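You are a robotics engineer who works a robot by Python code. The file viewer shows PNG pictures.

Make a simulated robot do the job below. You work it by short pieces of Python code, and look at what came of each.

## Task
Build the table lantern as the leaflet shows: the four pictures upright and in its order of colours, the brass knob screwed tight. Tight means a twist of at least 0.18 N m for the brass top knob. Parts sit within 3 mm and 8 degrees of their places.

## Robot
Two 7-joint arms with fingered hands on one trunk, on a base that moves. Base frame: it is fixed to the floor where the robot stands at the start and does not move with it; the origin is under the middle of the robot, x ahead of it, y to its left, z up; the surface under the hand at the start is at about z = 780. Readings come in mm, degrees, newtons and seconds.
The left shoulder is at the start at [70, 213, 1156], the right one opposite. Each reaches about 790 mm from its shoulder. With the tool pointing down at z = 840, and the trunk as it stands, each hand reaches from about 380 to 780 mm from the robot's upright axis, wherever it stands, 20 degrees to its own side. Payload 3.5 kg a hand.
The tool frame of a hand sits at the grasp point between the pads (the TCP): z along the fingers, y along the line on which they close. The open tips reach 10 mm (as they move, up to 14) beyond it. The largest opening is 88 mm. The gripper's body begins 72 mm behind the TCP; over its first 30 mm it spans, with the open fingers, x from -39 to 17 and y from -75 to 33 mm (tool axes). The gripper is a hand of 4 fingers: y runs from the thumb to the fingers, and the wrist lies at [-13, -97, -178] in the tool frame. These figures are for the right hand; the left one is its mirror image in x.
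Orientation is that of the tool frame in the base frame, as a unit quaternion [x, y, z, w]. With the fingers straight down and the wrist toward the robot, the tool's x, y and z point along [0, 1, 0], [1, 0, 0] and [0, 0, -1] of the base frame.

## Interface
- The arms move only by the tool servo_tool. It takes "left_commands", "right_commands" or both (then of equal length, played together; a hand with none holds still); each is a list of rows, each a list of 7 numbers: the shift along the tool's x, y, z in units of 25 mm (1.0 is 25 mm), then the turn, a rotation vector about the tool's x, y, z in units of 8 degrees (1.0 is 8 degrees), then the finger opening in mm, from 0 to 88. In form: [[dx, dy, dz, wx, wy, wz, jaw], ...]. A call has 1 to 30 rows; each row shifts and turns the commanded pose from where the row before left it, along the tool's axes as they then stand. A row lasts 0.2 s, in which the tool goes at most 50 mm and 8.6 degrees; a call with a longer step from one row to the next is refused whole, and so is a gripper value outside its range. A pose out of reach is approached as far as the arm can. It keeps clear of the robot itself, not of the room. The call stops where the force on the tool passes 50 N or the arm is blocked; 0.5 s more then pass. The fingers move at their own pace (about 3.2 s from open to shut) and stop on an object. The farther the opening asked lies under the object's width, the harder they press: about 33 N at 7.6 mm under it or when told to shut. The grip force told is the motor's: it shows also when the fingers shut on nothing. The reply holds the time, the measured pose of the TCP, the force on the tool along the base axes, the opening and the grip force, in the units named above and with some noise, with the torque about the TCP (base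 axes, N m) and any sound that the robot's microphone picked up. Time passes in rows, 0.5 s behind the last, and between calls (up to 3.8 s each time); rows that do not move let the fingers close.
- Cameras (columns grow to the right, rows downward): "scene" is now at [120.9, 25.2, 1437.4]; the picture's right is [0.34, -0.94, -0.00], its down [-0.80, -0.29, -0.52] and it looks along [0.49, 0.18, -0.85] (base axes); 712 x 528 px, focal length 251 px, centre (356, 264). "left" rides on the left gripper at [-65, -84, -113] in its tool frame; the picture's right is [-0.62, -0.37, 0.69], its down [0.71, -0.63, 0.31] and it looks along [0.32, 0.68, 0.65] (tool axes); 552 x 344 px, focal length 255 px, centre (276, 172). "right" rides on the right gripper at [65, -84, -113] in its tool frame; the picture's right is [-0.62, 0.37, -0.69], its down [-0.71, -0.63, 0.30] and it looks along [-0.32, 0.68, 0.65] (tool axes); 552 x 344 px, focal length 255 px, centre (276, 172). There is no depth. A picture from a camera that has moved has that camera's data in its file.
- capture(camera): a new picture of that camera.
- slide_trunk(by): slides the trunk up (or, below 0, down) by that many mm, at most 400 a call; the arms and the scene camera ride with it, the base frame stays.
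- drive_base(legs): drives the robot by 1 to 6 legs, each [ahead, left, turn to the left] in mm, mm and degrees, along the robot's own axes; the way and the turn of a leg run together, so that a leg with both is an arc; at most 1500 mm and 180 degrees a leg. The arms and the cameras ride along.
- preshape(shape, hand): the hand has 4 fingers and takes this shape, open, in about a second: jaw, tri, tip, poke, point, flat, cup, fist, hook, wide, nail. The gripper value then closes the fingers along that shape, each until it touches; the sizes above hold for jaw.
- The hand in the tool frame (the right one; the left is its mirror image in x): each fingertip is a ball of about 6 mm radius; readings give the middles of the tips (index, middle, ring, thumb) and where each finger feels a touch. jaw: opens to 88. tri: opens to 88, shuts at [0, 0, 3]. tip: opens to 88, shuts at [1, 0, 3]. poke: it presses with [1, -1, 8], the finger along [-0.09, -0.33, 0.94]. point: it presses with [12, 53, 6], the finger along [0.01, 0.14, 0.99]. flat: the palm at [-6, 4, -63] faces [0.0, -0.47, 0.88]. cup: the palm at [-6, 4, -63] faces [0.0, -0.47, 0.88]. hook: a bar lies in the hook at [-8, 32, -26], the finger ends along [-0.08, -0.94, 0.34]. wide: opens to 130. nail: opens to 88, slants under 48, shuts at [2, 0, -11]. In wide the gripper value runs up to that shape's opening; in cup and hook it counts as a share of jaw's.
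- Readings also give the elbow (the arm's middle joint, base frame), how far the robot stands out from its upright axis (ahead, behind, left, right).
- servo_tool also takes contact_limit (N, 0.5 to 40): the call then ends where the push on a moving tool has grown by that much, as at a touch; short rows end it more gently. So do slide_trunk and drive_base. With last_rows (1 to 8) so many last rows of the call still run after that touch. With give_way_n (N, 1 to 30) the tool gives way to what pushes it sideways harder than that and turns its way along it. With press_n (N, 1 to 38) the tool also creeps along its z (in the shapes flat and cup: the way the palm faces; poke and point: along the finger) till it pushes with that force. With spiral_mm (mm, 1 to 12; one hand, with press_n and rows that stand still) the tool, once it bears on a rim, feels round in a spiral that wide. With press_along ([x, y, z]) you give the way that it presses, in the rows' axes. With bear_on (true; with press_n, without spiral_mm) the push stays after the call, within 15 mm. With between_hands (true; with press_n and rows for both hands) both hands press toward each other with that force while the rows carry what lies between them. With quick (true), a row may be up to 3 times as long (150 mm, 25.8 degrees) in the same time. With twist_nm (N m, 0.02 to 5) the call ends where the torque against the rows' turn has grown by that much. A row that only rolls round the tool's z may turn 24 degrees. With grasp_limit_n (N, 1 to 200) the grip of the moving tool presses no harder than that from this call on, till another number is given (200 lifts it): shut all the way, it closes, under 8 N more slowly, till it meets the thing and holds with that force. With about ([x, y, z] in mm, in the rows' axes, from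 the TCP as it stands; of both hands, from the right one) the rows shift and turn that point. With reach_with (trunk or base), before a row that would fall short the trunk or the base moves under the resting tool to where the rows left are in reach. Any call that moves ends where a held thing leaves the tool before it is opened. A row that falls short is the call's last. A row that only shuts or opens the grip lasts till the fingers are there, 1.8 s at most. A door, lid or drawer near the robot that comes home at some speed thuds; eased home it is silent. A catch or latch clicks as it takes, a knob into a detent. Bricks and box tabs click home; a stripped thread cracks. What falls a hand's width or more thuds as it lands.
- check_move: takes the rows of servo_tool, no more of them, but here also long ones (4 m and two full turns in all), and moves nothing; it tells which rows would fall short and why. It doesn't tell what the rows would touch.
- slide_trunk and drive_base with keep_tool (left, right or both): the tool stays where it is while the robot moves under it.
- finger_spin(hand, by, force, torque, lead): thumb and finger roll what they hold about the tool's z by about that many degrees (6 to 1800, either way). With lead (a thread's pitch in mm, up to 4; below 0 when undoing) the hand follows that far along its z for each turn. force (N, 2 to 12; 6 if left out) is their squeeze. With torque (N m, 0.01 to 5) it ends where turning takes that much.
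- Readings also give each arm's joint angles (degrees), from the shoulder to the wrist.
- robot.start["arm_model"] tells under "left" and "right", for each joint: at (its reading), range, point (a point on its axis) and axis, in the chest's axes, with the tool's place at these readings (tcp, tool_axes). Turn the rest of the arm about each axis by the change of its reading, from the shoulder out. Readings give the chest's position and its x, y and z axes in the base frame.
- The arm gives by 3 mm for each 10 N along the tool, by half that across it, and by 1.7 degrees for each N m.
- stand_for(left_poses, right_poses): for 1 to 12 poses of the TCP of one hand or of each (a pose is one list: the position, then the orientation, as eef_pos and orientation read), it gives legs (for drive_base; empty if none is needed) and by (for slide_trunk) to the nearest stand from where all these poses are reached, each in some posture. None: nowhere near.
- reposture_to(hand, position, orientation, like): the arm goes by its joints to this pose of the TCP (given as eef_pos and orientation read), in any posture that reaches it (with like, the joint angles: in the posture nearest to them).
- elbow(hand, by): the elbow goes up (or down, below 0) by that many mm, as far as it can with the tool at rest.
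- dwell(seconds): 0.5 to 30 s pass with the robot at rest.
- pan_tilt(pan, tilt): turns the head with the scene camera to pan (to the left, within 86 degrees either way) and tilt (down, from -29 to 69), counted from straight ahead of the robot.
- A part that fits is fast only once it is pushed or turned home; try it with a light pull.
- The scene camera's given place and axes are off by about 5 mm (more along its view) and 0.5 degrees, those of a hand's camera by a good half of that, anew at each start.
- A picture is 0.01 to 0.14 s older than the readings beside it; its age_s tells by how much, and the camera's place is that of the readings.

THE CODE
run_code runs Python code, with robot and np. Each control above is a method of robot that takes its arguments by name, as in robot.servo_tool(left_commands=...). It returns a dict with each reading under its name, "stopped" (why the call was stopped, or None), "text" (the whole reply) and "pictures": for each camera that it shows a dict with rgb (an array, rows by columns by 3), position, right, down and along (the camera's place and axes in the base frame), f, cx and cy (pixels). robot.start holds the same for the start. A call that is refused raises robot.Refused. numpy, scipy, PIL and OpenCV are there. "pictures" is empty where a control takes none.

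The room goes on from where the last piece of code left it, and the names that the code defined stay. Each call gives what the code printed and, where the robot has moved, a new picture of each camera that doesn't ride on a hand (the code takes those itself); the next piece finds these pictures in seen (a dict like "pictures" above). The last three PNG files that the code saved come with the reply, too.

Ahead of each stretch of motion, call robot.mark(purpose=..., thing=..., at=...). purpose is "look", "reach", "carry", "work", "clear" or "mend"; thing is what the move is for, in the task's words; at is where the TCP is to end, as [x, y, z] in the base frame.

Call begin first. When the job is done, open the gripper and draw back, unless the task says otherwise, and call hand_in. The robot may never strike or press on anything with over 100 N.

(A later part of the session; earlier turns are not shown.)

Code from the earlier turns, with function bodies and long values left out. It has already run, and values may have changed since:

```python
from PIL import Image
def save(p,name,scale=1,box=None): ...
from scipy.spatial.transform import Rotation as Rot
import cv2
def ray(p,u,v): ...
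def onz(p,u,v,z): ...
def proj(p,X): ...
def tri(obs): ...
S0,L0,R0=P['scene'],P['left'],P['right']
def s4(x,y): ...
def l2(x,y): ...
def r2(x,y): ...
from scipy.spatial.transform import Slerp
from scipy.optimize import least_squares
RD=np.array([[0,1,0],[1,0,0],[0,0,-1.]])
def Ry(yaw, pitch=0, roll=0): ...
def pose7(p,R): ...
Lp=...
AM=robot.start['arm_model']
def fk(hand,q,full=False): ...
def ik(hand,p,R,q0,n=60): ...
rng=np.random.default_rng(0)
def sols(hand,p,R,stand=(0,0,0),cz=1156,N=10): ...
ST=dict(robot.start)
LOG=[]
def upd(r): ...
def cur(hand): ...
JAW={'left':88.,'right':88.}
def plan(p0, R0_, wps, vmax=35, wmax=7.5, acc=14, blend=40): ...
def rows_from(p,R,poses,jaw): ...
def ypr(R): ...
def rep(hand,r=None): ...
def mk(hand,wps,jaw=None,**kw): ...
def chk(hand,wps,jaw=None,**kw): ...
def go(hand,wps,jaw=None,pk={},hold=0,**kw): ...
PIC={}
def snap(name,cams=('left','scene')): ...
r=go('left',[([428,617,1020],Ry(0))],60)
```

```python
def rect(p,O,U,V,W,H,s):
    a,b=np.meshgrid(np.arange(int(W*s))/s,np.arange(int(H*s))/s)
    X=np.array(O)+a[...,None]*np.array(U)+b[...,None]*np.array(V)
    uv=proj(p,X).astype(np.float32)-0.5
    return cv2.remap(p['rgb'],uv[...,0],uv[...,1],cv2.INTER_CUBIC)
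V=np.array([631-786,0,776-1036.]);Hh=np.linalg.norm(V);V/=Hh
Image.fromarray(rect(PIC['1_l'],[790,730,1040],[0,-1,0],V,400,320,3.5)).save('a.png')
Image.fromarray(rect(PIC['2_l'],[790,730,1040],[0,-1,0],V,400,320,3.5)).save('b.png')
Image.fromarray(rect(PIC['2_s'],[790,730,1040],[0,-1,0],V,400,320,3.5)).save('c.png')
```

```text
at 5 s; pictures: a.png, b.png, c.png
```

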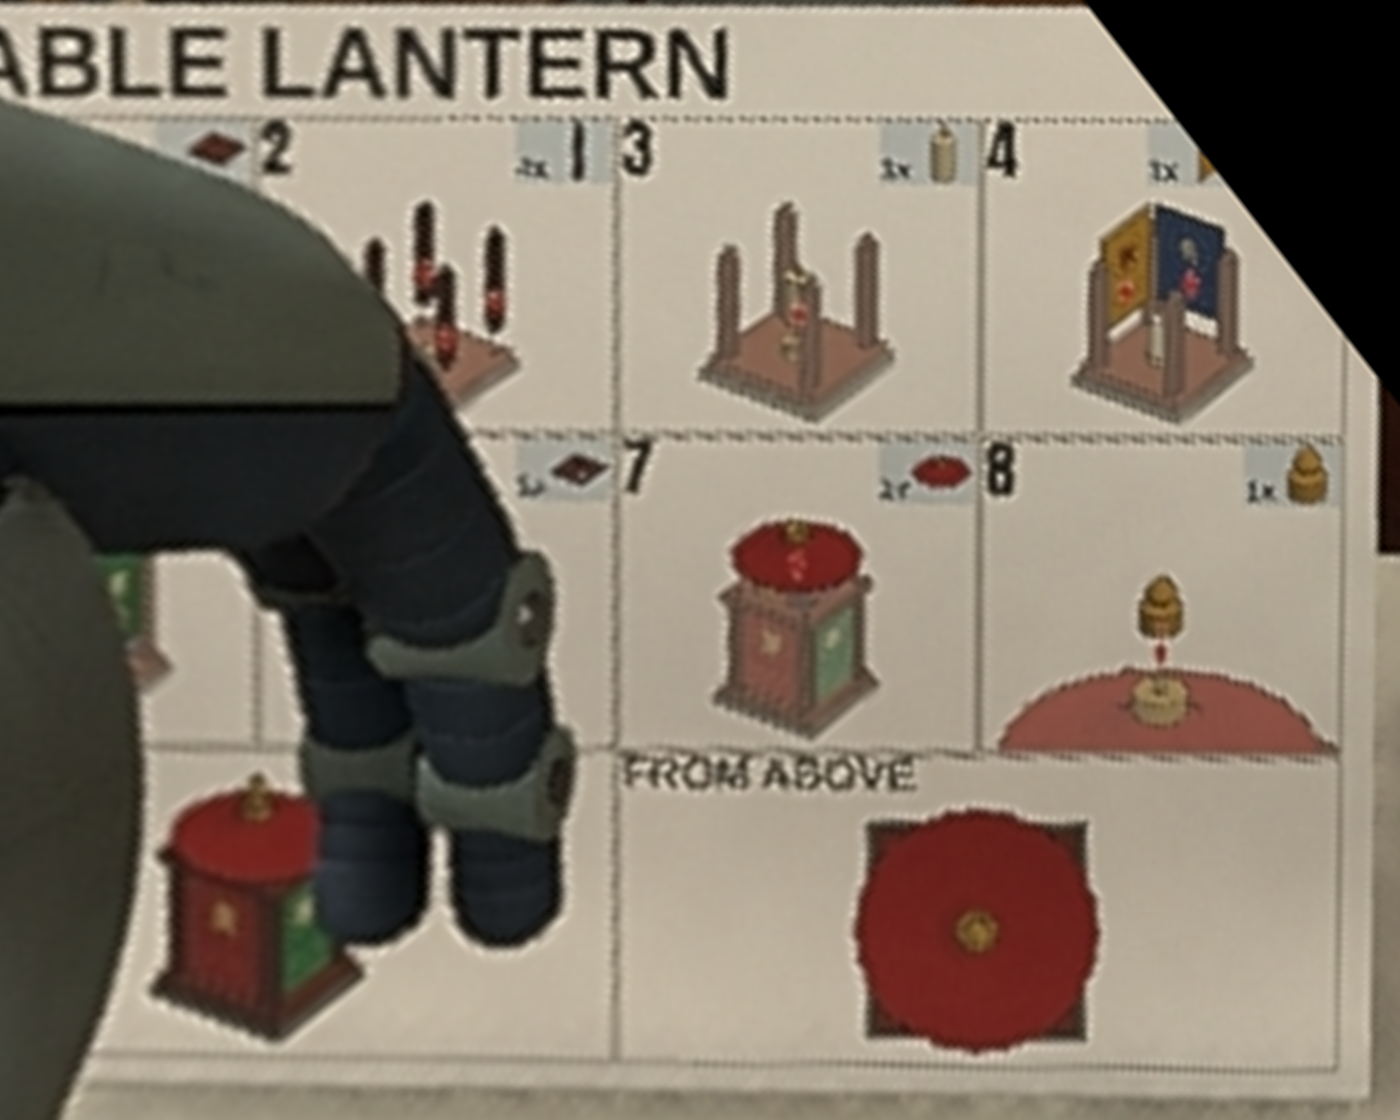

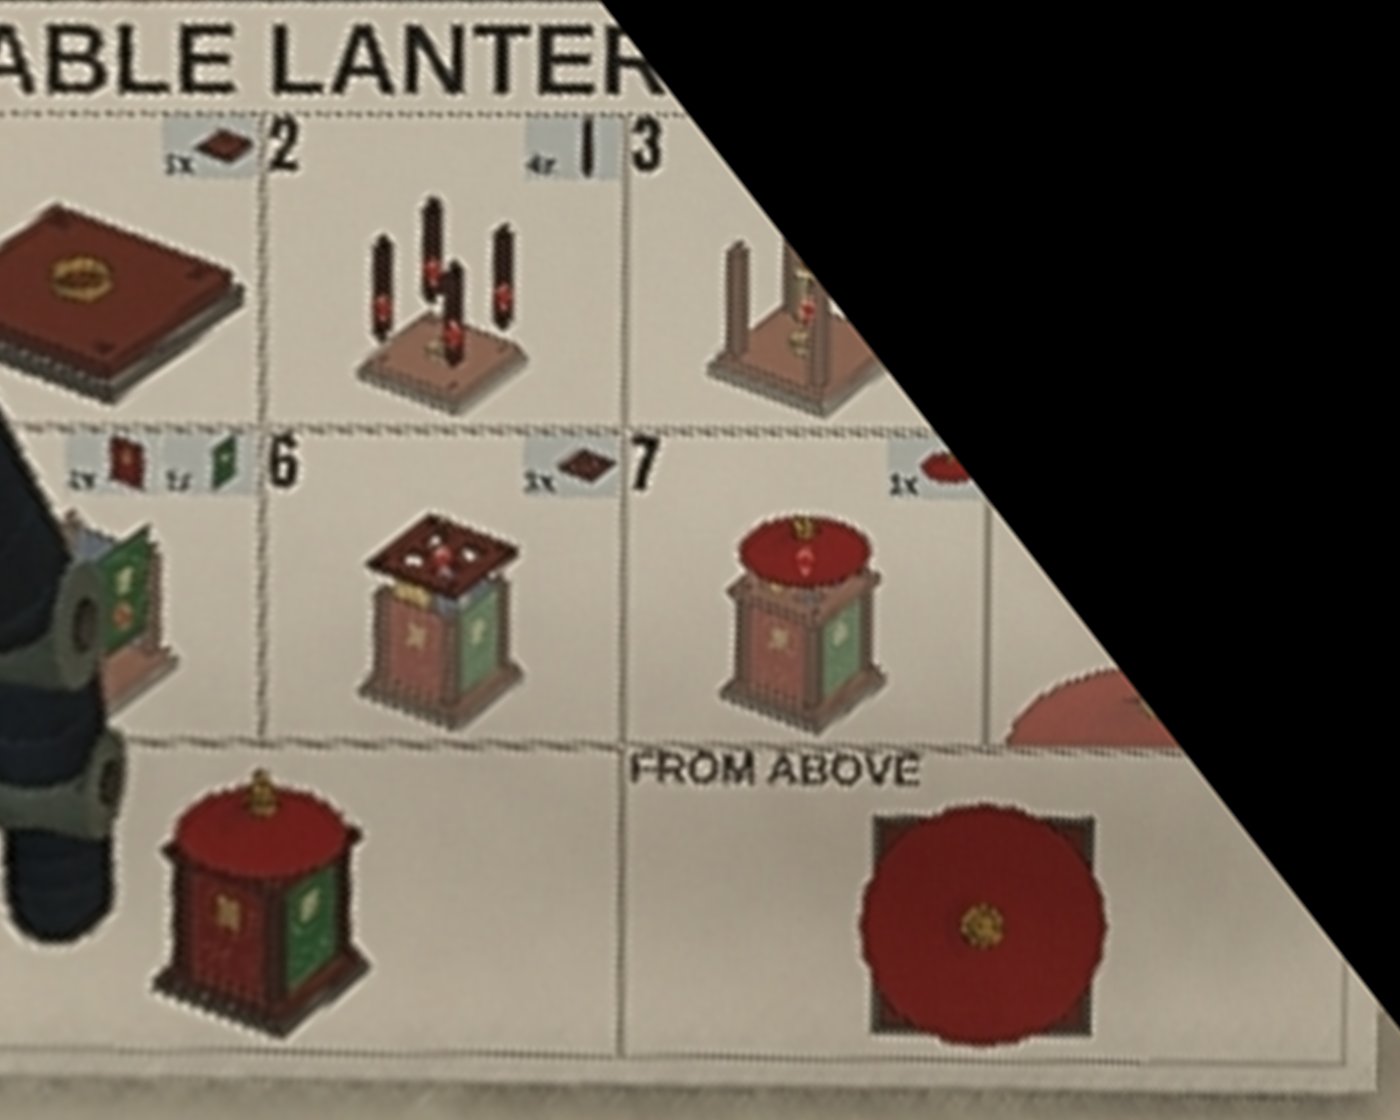

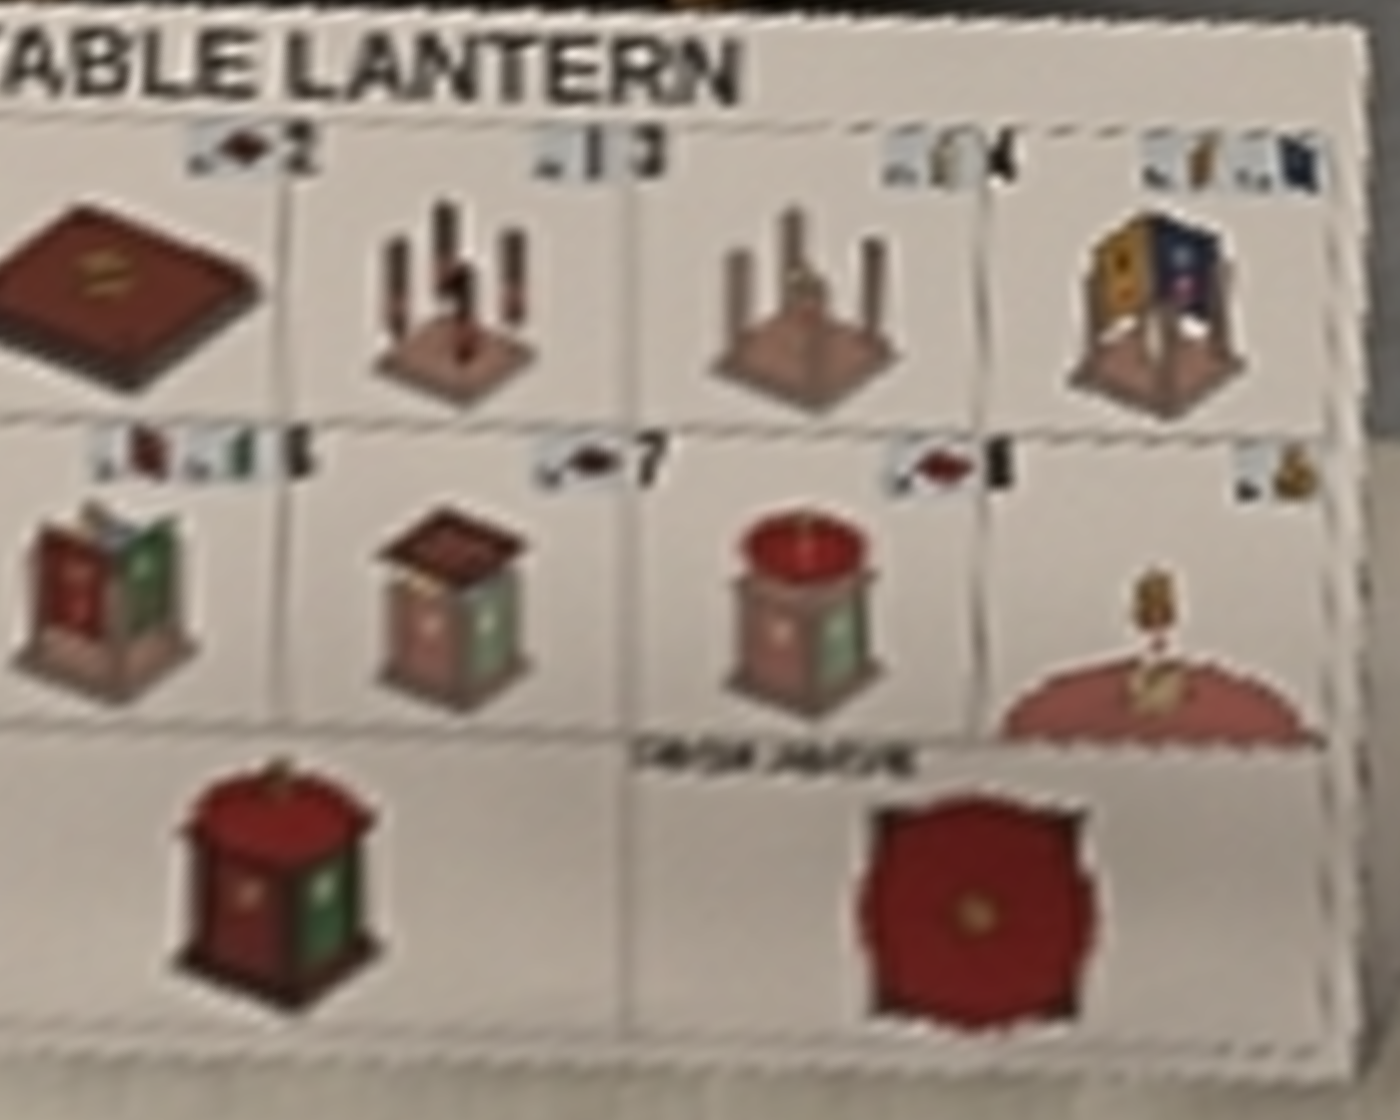

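```python
from PIL import ImageDraw
def avg(name,c,n=6):
    ps=[robot.capture(camera=c)['pictures'][c] for i in range(n)]
    p=dict(ps[0]);p['rgb']=np.clip(np.mean([q['rgb'] for q in ps],0)+.5,0,255).astype(np.uint8)
    for k in ['position','right','down','along']: p[k]=np.mean([q[k] for q in ps],0)
    if c!='scene': p['tcp']=cur(c); p['tips']=ST[c+'_fingertips']
    PIC[name+'_'+c[0]]=p
    return ps
ps=avg('2','left');print([q['position'] for q in ps], np.std([q['rgb'].astype(float) for q in ps],0).mean())
ps=avg('2','scene');print([q['position'] for q in ps], np.std([q['rgb'].astype(float) for q in ps],0).mean())
def zoom(p,box,s,name,lines=(),pts=(),gam=0.75,step=10):
    a=(255*(p['rgb']/255.)**gam).astype(np.uint8)
    im=Image.fromarray(a).crop(box);im=im.resize((im.width*s,im.height*s),Image.BICUBIC);d=ImageDraw.Draw(im)
    for x in range(-(-box[0]//step)*step,box[2],step):
        d.line([((x-box[0])*s,0),((x-box[0])*s,8)],fill=(0,255,255));d.text(((x-box[0])*s+2,8),str(x),fill=(0,255,255))
    for y in range(-(-box[1]//step)*step,box[3],step):
        d.line([(0,(y-box[1])*s),(8,(y-box[1])*s)],fill=(0,255,255));d.text((10,(y-box[1])*s-4),str(y),fill=(0,255,255))
    for ln in lines:
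        uv=(proj(p,np.array(ln))-box[:2])*s;d.line([tuple(x) for x in uv],fill=(0,255,0),width=1)
    for X in pts:
        u,v=(proj(p,np.array(X))-box[:2])*s;d.ellipse([u-3,v-3,u+3,v+3],outline=(0,255,255))
    if name: im.save(name)
    return im
zoom(PIC['2_l'],(320,90,550,300),6,'a.png')
zoom(PIC['1_l'],(230,170,510,344),5,'b.png')
zoom(PIC['2_s'],(170,185,290,275),10,'c.png')
for k in ['0_l','1_l','2_l']:
    p=PIC[k];t,R=p['tcp'];print(R.T@(p['position']-t),[np.round(R.T@p[a],4).tolist() for a in ['right','down','along']])
```

```text
[array([ 344.9,  556.6, 1135.2]), array([ 344.9,  556.6, 1135.2]), array([ 344.9,  556.6, 1135.2]), array([ 344.9,  556.6, 1135.2]), array([ 344.9,  556.6, 1135.2]), array([ 344.9,  556.6, 1135.2])] 5.725907556590257
[array([ 120.7,   26.8, 1437.4]), array([ 120.7,   26.8, 1437.4]), array([ 120.7,   26.8, 1437.4]), array([ 120.7,   26.8, 1437.4]), array([ 120.7,   26.8, 1437.4]), array([ 120.7,   26.8, 1437.4])] 0.6631294028481386
[ -62.9  -85.7 -113.9] [[-0.6187, -0.3708, 0.6926], [0.7166, -0.6277, 0.304], [0.3221, 0.6846, 0.6541]]
[ -65.6  -86.9 -113.5] [[-0.6177, -0.3696, 0.6941], [0.7166, -0.6278, 0.3037], [0.3236, 0.685, 0.6528]]
[ -63.6  -86.  -112.8] [[-0.6213, -0.3673, 0.6921], [0.7141, -0.6292, 0.307], [0.3226, 0.6849, 0.6533]]
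at 5 s; pictures: a.png, b.png, c.png
```

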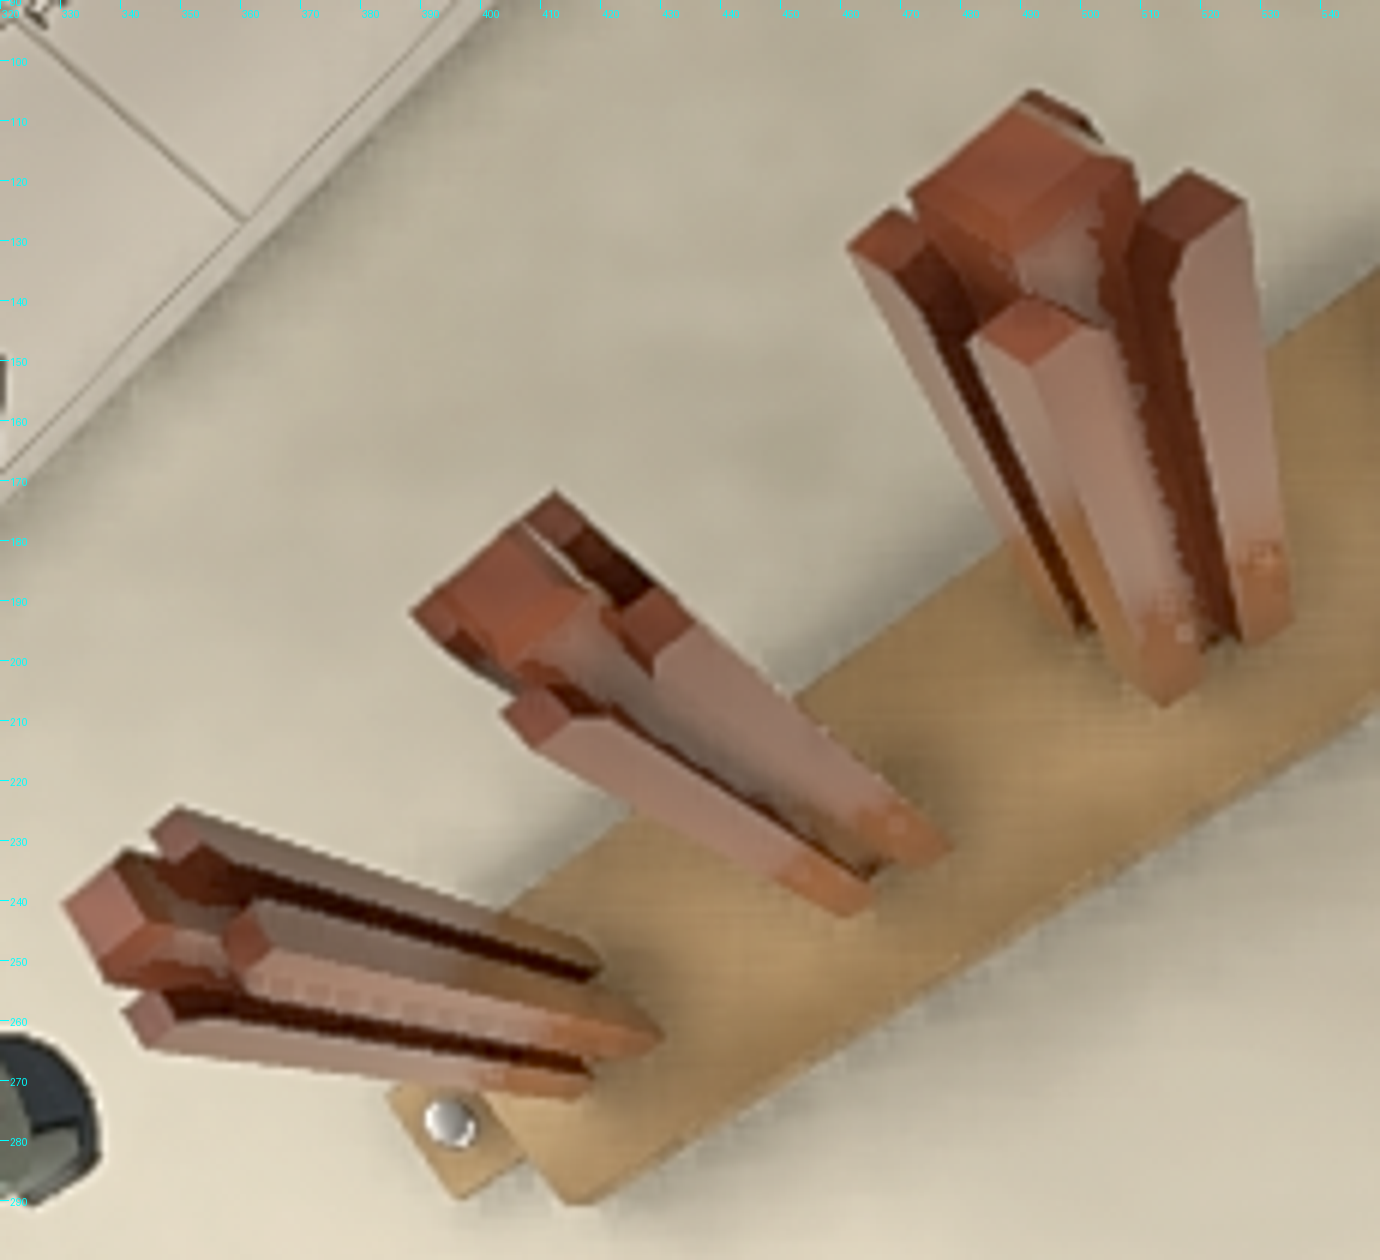

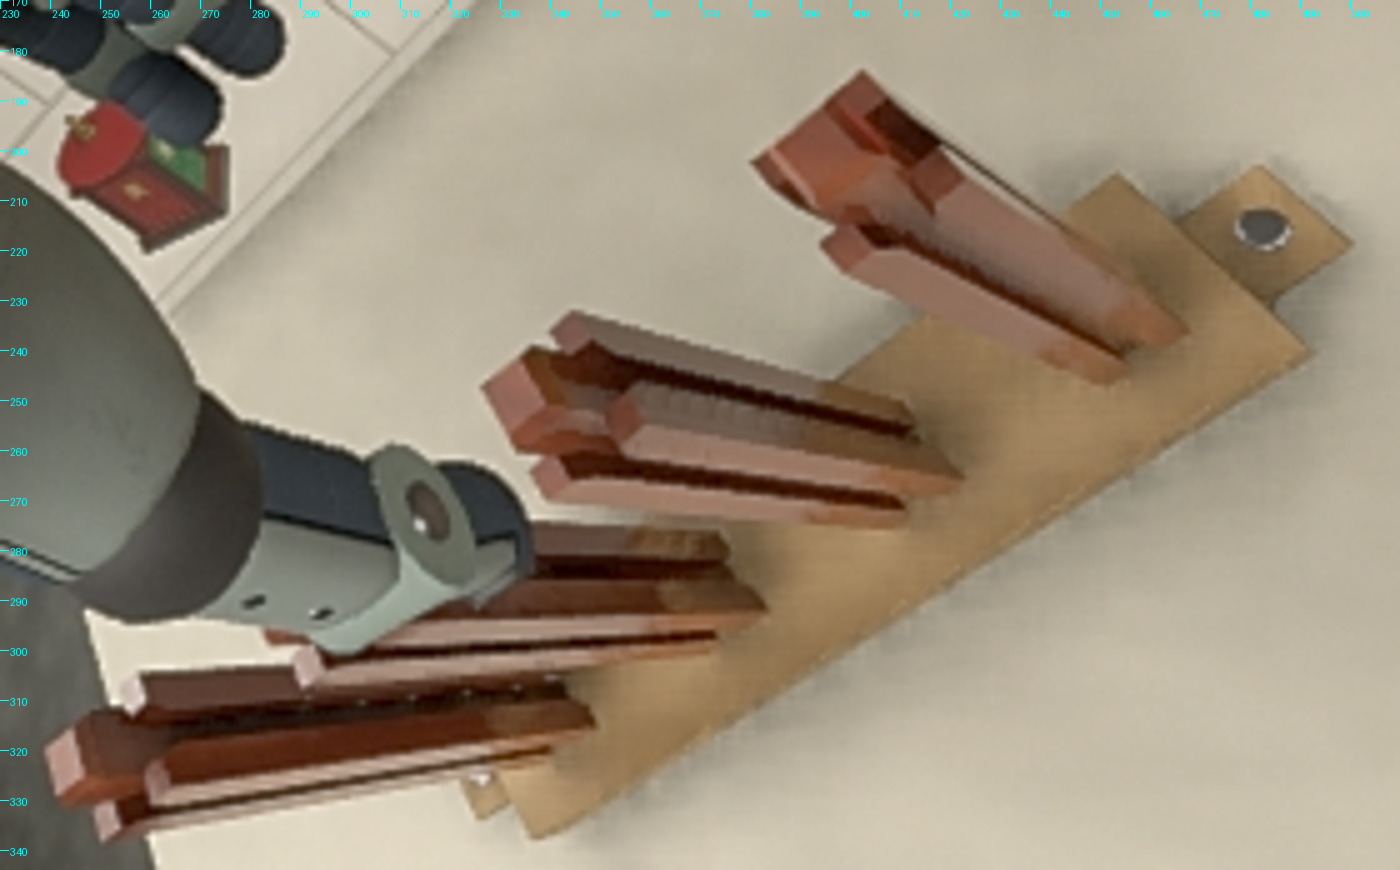

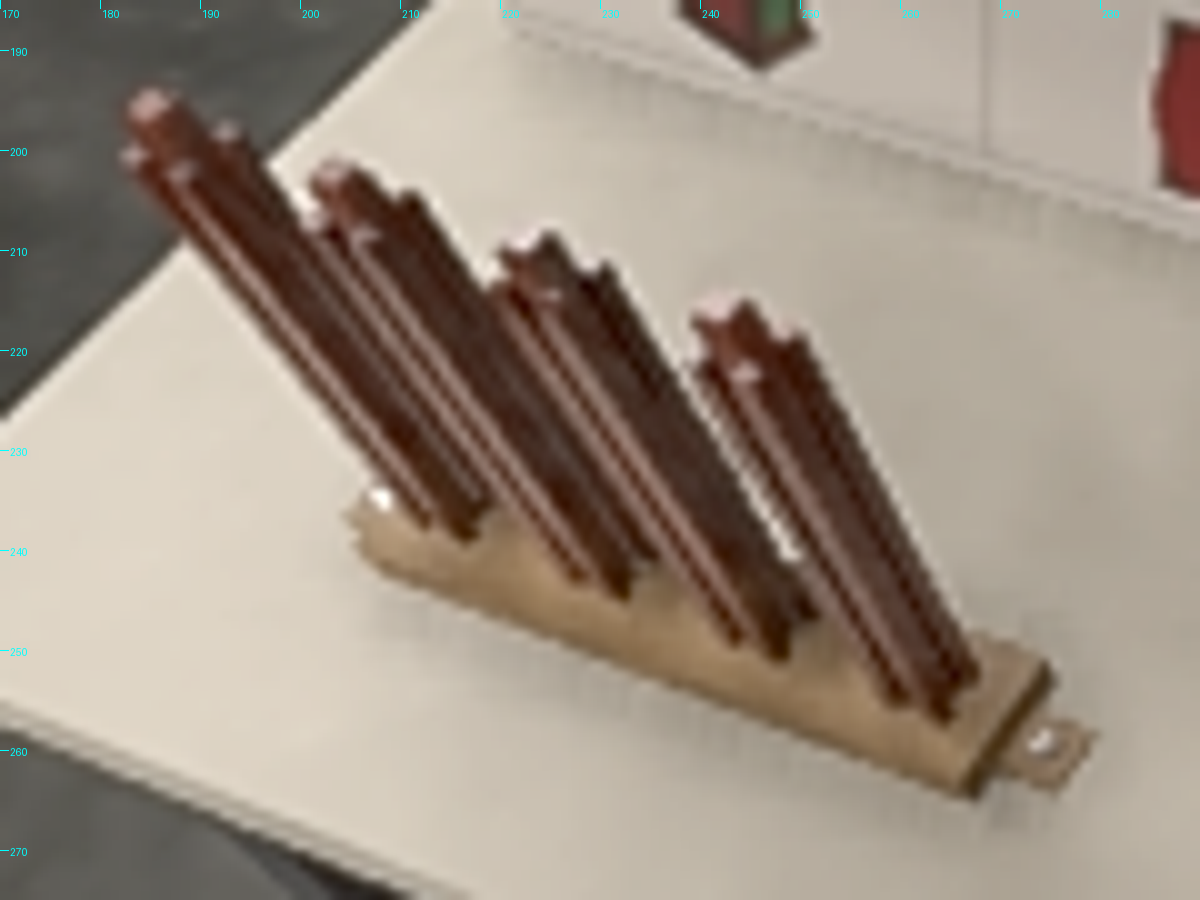

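```python
PAR={};PRI={}
def par(n,v,s=None):
    if n not in PAR: PAR[n]=np.atleast_1d(np.array(v,float))
    PRI[n]=(np.atleast_1d(np.array(v,float)),np.atleast_1d(np.array(100. if s is None else s,float)))
par('cam_s',[0]*6,[4,4,8,.5,.5,.5]);par('cam_l',[0]*6,[2,2,4,.3,.3,.3]);par('cam_r',[0]*6,[2,2,4,.3,.3,.3])
def cc(k,Q=None):
    Q=Q or PAR;p=PIC[k];e=Q['cam_'+k[-1]]+Q.get('pic_'+k,0)
    A=np.array([p['right'],p['down'],p['along']]).T
    B=A@cv2.Rodrigues(np.radians(e[3:]))[0]
    q=dict(p);q.update(position=p['position']+A@e[:3],right=B[:,0],down=B[:,1],along=B[:,2]);return q
OBS=[]
def ob(k,fn,u,v,sig=0.5,tag=''):
    par('pic_'+k,[0]*6,[.5,.5,.5,.08,.08,.08]);OBS.append((k,fn,np.array([u,v],float),sig,tag))
def solve(show=1.2):
    ns=list(PAR);sz=np.cumsum([0]+[len(PAR[n]) for n in ns])
    un=lambda x:{n:x[sz[i]:sz[i+1]] for i,n in enumerate(ns)}
    def f(x):
        Q=un(x);C={k:cc(k,Q) for k in {o[0] for o in OBS}}
        return np.concatenate([(proj(C[k],fn(Q))-uv)/s for k,fn,uv,s,_ in OBS]+[(Q[n]-PRI[n][0])/PRI[n][1] for n in ns])
    r=least_squares(f,np.concatenate([PAR[n] for n in ns]),loss='soft_l1',f_scale=2,x_scale='jac',max_nfev=25)
    PAR.update(un(r.x));sd=un(np.sqrt(np.diag(np.linalg.pinv(r.jac.T@r.jac))))
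    res=r.fun[:2*len(OBS)].reshape(-1,2)*np.array([o[3] for o in OBS])[:,None]
    print('rms px',np.sqrt((res**2).mean()).round(2))
    for o,e in zip(OBS,res):
        if np.linalg.norm(e)>show: print('  out',o[0],o[4],o[2],e)
    return sd
def showp(sd,names=None):
    for n in (names or [n for n in PAR if not n.startswith('pic_')]): print(n,np.round(PAR[n],2).tolist(),'+-',np.round(sd[n],1).tolist())
def R2(a): a=np.radians(a);return np.array([[np.cos(a),-np.sin(a)],[np.sin(a),np.cos(a)]])
def loc(o,a,b,z): return np.r_[o[:2]+R2(o[2])@[a,b],z]
par('rack',[425,442,-2,59]);par('post',[26,11,795,945,958])
def postpt(i,sx,sy,lev):
    def fn(Q):
        W,c,zb,zs,zt=Q['post'];h=(c if lev==2 else W)/2
        return loc(Q['rack'],sx*h,i*Q['rack'][3]+sy*h,[zb,zs,zt][lev])
    return fn
def addp(k,o,s,L,mkfn,sig=.5):
    for a in L: ob(k,mkfn(*a[:-2]),o[0]+a[-2]/s,o[1]+a[-1]/s,sig,mkfn.__name__+str(a[:-2]))
addp('2_l',(320,90),6,[(1,1,-1,1,1032,88),(1,1,1,1,845,246),(1,-1,-1,1,1248,203),(1,-1,1,1,1033,367),(1,-1,1,0,1165,708),(1,-1,-1,0,1295,620),
 (2,1,-1,1,555,489),(2,1,1,1,410,612),(2,-1,-1,1,696,624),(2,-1,1,1,537,752),(2,-1,1,0,845,918),(2,-1,-1,0,953,850),
 (3,1,-1,1,180,805),(3,-1,-1,1,272,948),(3,-1,1,1,147,1050),(3,-1,-1,0,665,1037),(3,-1,1,0,580,1098),(3,1,-1,0,588,945),
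 (3,1,1,2,62,905),(3,1,-1,2,113,868),(3,-1,-1,2,147,923),(3,-1,1,2,100,962)],postpt)
addp('1_l',(230,170),5,[(0,1,-1,1,862,68),(0,1,1,1,750,162),(0,-1,-1,1,963,180),(0,-1,1,1,845,277),(0,-1,-1,0,1190,332),(0,-1,1,0,1105,386),
 (1,1,-1,1,575,309),(1,-1,-1,1,642,422),(1,-1,1,1,548,505),(1,-1,-1,0,965,478),(1,-1,1,0,895,525),(1,1,-1,0,905,402),
 (1,1,1,2,481,388),(1,1,-1,2,520,360),(1,-1,-1,2,547,403),(1,-1,1,2,508,432),(2,-1,-1,0,768,607),(2,-1,1,1,303,688),
 (3,1,-1,1,138,672),(3,-1,-1,1,170,785),(3,-1,1,1,105,843),(3,-1,-1,0,597,724),(3,1,1,2,43,745),(3,1,-1,2,70,722),(3,-1,-1,2,83,772),(3,-1,1,2,55,795)],postpt)
addp('2_s',(170,185),10,[(3,0,0,2,149,103),(2,0,0,2,332,172),(1,0,0,2,520,238),(0,0,0,2,716,308),(0,-1,-1,0,945,724),(1,-1,-1,0,782,662),(2,-1,-1,0,625,601),(3,-1,-1,0,470,543)],postpt)
sd=solve();showp(sd)
zoom(PIC['2_s'],(280,180,410,325),9,'a.png')
zoom(PIC['0_l'],(300,5,552,245),5,'b.png')
zoom(PIC['0_r'],(0,0,330,260),4,'c.png')
```

```text
rms px 0.39
cam_s [-0.54, 0.79, -11.19, -0.65, -0.03, -0.19] +- [3.2, 3.3, 5.9, 0.3, 0.3, 0.3]
cam_l [0.04, -0.19, 2.48, -0.23, 0.29, 0.42] +- [1.9, 1.9, 4.0, 0.2, 0.1, 0.2]
cam_r [0.0, -0.0, -0.0, -0.0, 0.0, -0.0] +- [2.0, 2.0, 4.0, 0.3, 0.3, 0.3]
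rack [418.01, 445.9, -2.61, 60.71] +- [3.1, 2.3, 0.2, 0.3]
post [21.93, 8.49, 784.37, 947.99, 962.2] +- [0.2, 0.2, 4.0, 3.3, 3.3]
at 5 s; pictures: a.png, b.png, c.png
```

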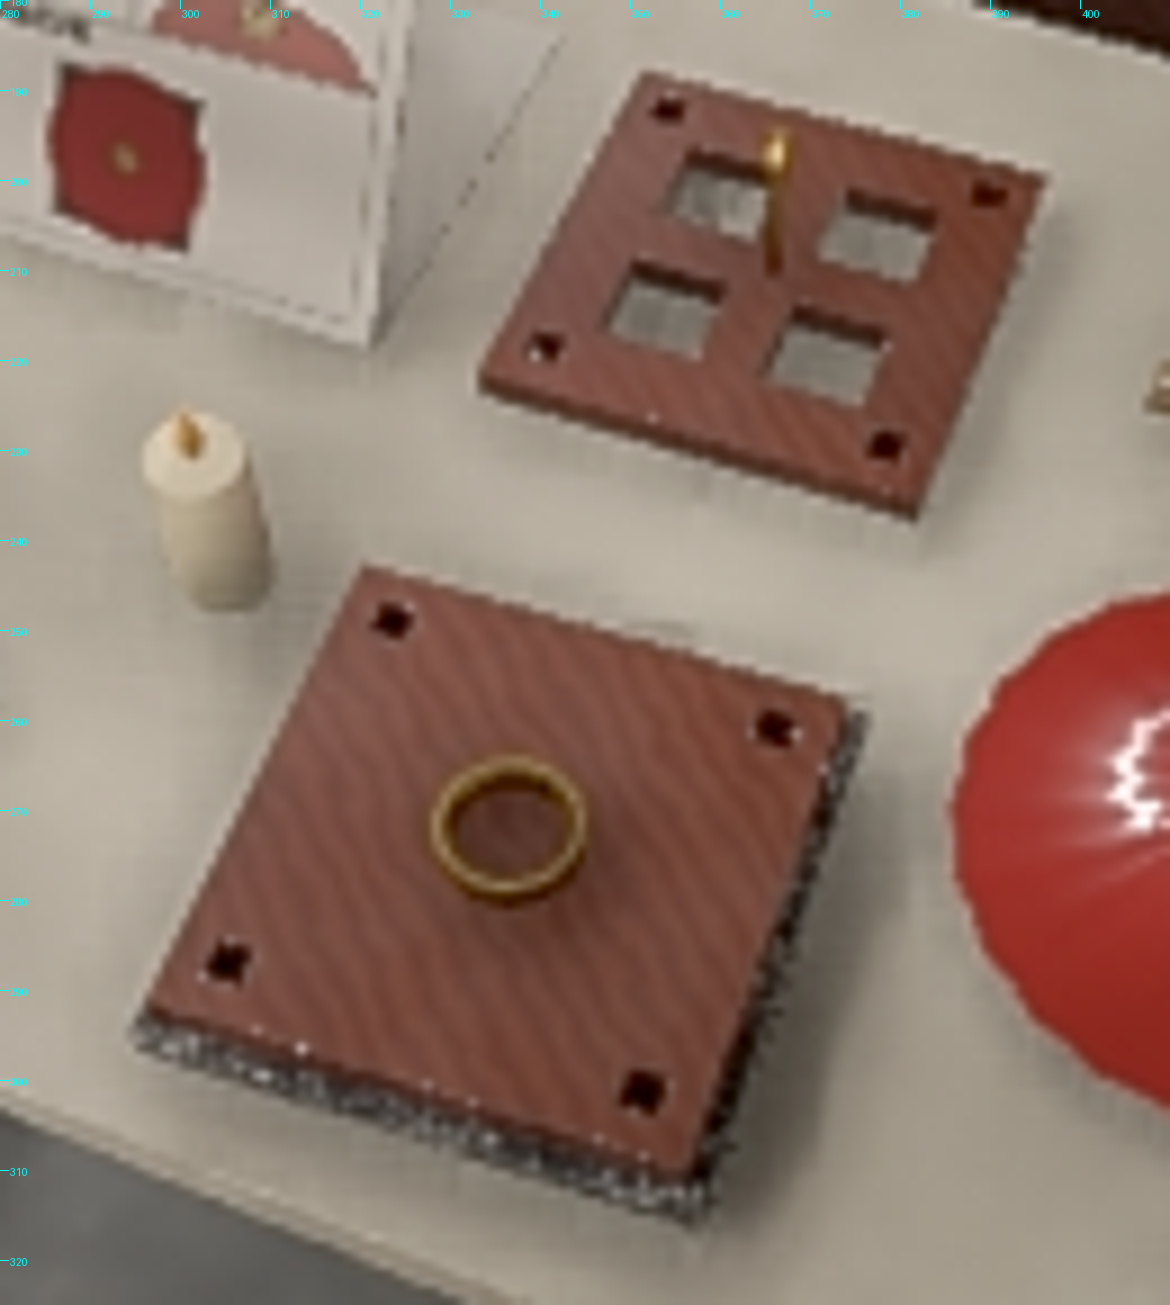

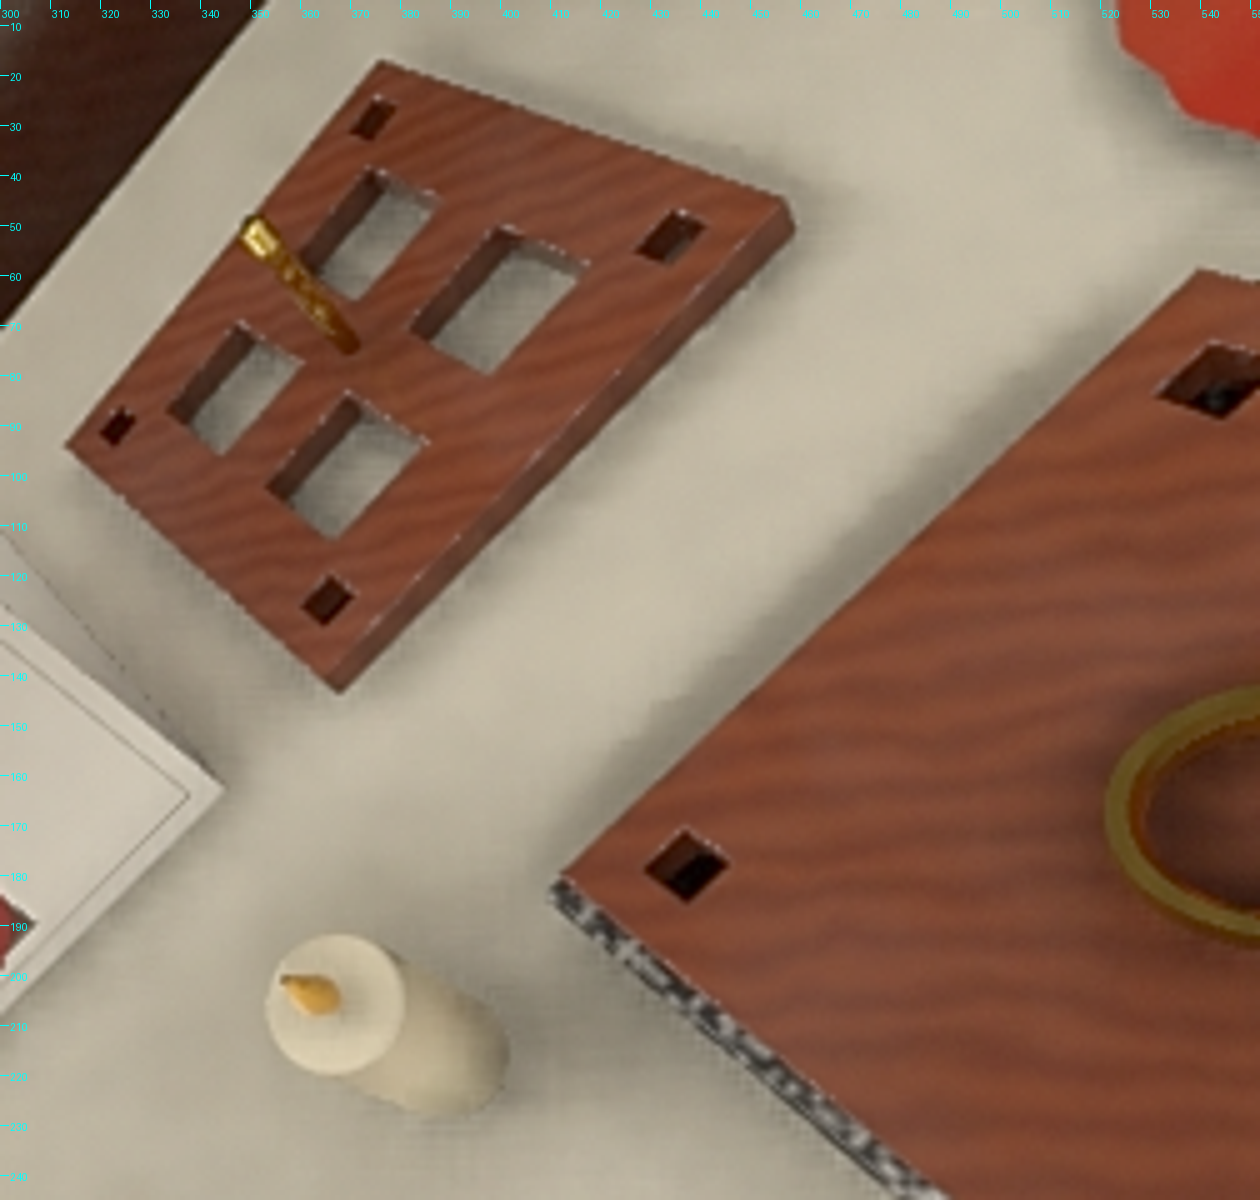

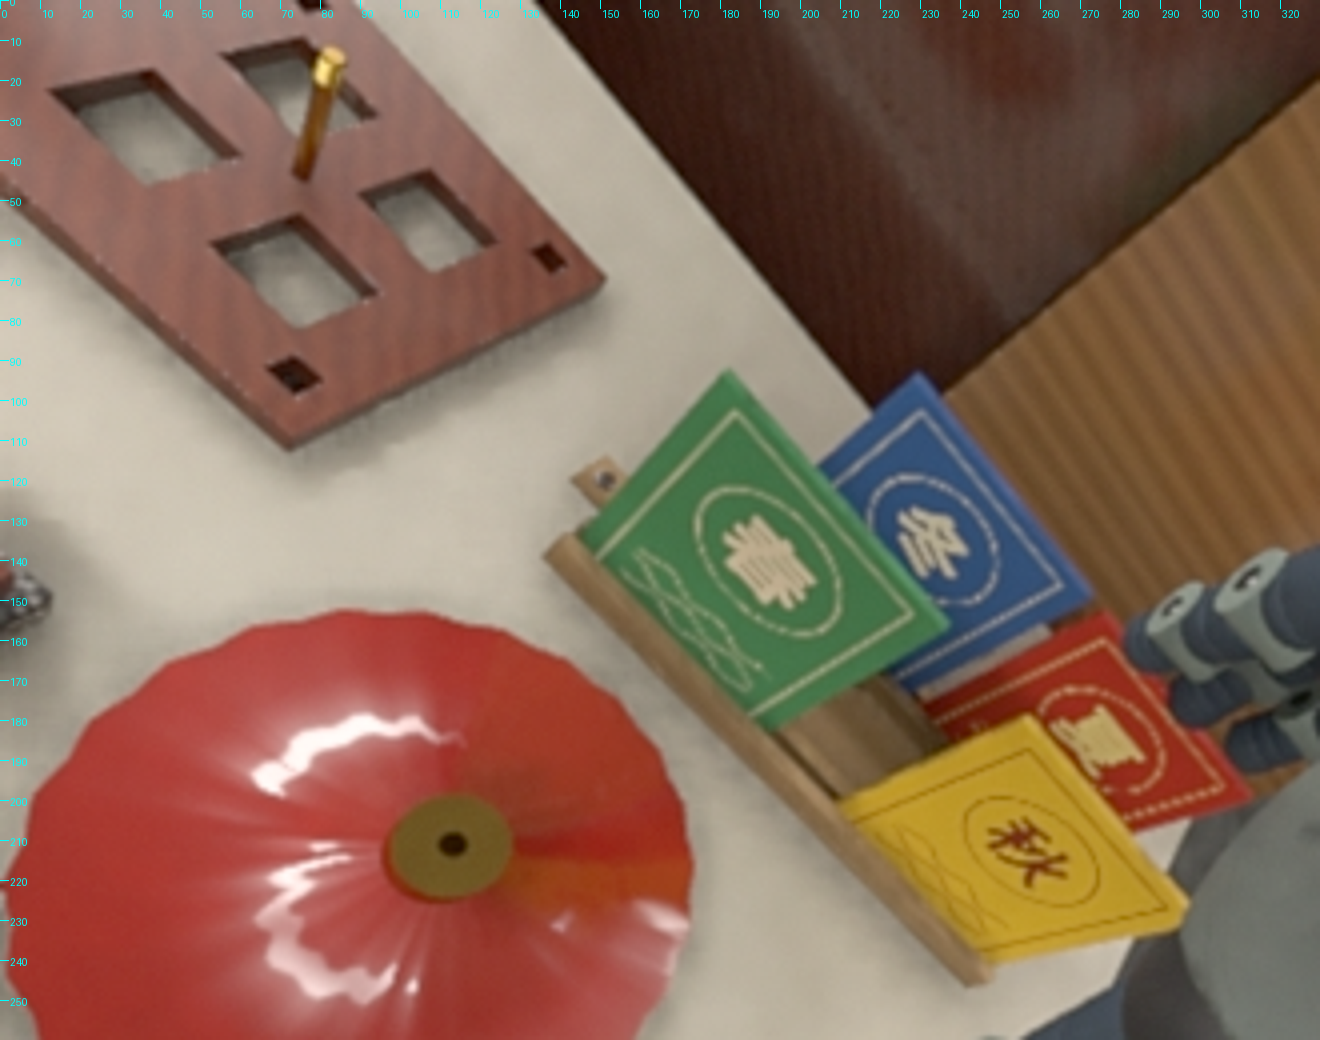

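```python
par('base',[428,200,-2,810]);par('frame',[710,207,0,790]);par('dims',[68,85,85,65])
def bpt(sx,sy,lev): return lambda Q: loc(Q['base'],sx*Q['dims'][lev],sy*Q['dims'][lev],Q['base'][3])
def fpt(sx,sy,lev): return lambda Q: loc(Q['frame'],sx*Q['dims'][lev],sy*Q['dims'][lev],Q['frame'][3]+(Q['dims'][3] if lev==3 else 0))
addp('2_s',(280,180),9,[(1,1,0,392,620),(1,-1,0,773,728),(-1,1,0,228,961),(-1,-1,0,643,1091)],bpt,.25)
addp('2_s',(280,180),9,[(1,1,1,364,565),(1,-1,1,848,700),(-1,-1,1,692,1172),(-1,1,1,147,997)],bpt,.6)
addp('2_s',(280,180),9,[(1,1,0,668,109),(1,-1,0,988,194),(-1,1,0,545,346),(-1,-1,0,884,444)],fpt,.25)
addp('2_s',(280,180),9,[(1,1,2,643,70),(1,-1,2,1048,177),(-1,1,2,478,373),(-1,-1,2,920,505),(0,0,3,777,135)],fpt,.6)
addp('0_l',(300,5),5,[(1,-1,0,373,118),(-1,-1,0,671,237),(1,1,0,117,426),(-1,1,0,328,600)],fpt,.3)
addp('0_l',(300,5),5,[(1,-1,2,380,59),(-1,-1,2,784,197),(1,1,2,64,444),(0,0,3,251,221)],fpt,.6)
addp('0_l',(300,5),5,[(1,1,0,686,866),(1,-1,0,1215,380),(1,1,1,560,876),(1,-1,1,1199,268)],bpt,.4)
addp('0_r',(0,0),4,[(-1,-1,0,294,375),(1,-1,0,548,257),(1,-1,2,606,277),(-1,-1,2,288,435),(0,0,3,333,55)],fpt,.5)
addp('1_l',(0,0),2.5,[(-1,1,0,1062,123),(1,1,0,924,68)],fpt,.5)
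addp('1_l',(0,0),2.5,[(1,1,0,1320,190)],bpt,.5)
sd=solve();showp(sd)
def circ(p,X,r):
    d=X-p['position'];d/=np.linalg.norm(d);a=np.cross(d,[0,0,1.]);a/=np.linalg.norm(a);b=np.cross(d,a)
    return [X+r*(a*np.cos(t)+b*np.sin(t)) for t in np.linspace(0,2*np.pi,30)]
p=cc('2_l');t,R=p['tcp']
zoom(p,(230,140,360,310),7,'a.png',[circ(p,t+R@np.array(x),6) for x in p['tips']],gam=.5)
p=cc('0_r');t=np.array(robot.start['right_eef_pos']);R=Rot.from_quat(robot.start['right_orientation']).as_matrix()
zoom(p,(190,130,350,330),6,'b.png',[circ(p,t+R@np.array(x),6) for x in robot.start['right_fingertips']],gam=.5)
```

```text
rms px 0.35
cam_s [-3.89, 1.2, -10.69, -0.39, 0.11, -0.23] +- [2.9, 2.7, 3.6, 0.2, 0.2, 0.2]
cam_l [-0.95, -1.96, 0.85, -0.3, 0.24, 0.31] +- [1.8, 2.0, 3.0, 0.1, 0.1, 0.1]
cam_r [-1.23, 0.91, 1.44, -0.13, -0.15, -0.28] +- [1.9, 1.9, 3.0, 0.2, 0.2, 0.2]
rack [418.1, 445.37, -2.48, 60.32] +- [2.4, 2.1, 0.2, 0.3]
post [21.78, 8.43, 789.38, 951.63, 965.76] +- [0.1, 0.2, 3.1, 2.7, 2.7]
base [424.33, 199.78, 2.02, 807.29] +- [2.4, 2.0, 0.2, 3.2]
frame [705.48, 206.75, -0.1, 788.18] +- [3.2, 2.2, 0.2, 3.4]
dims [68.26, 87.87, 87.55, 70.75] +- [0.4, 0.5, 0.6, 1.0]
at 5 s; pictures: a.png, b.png
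```

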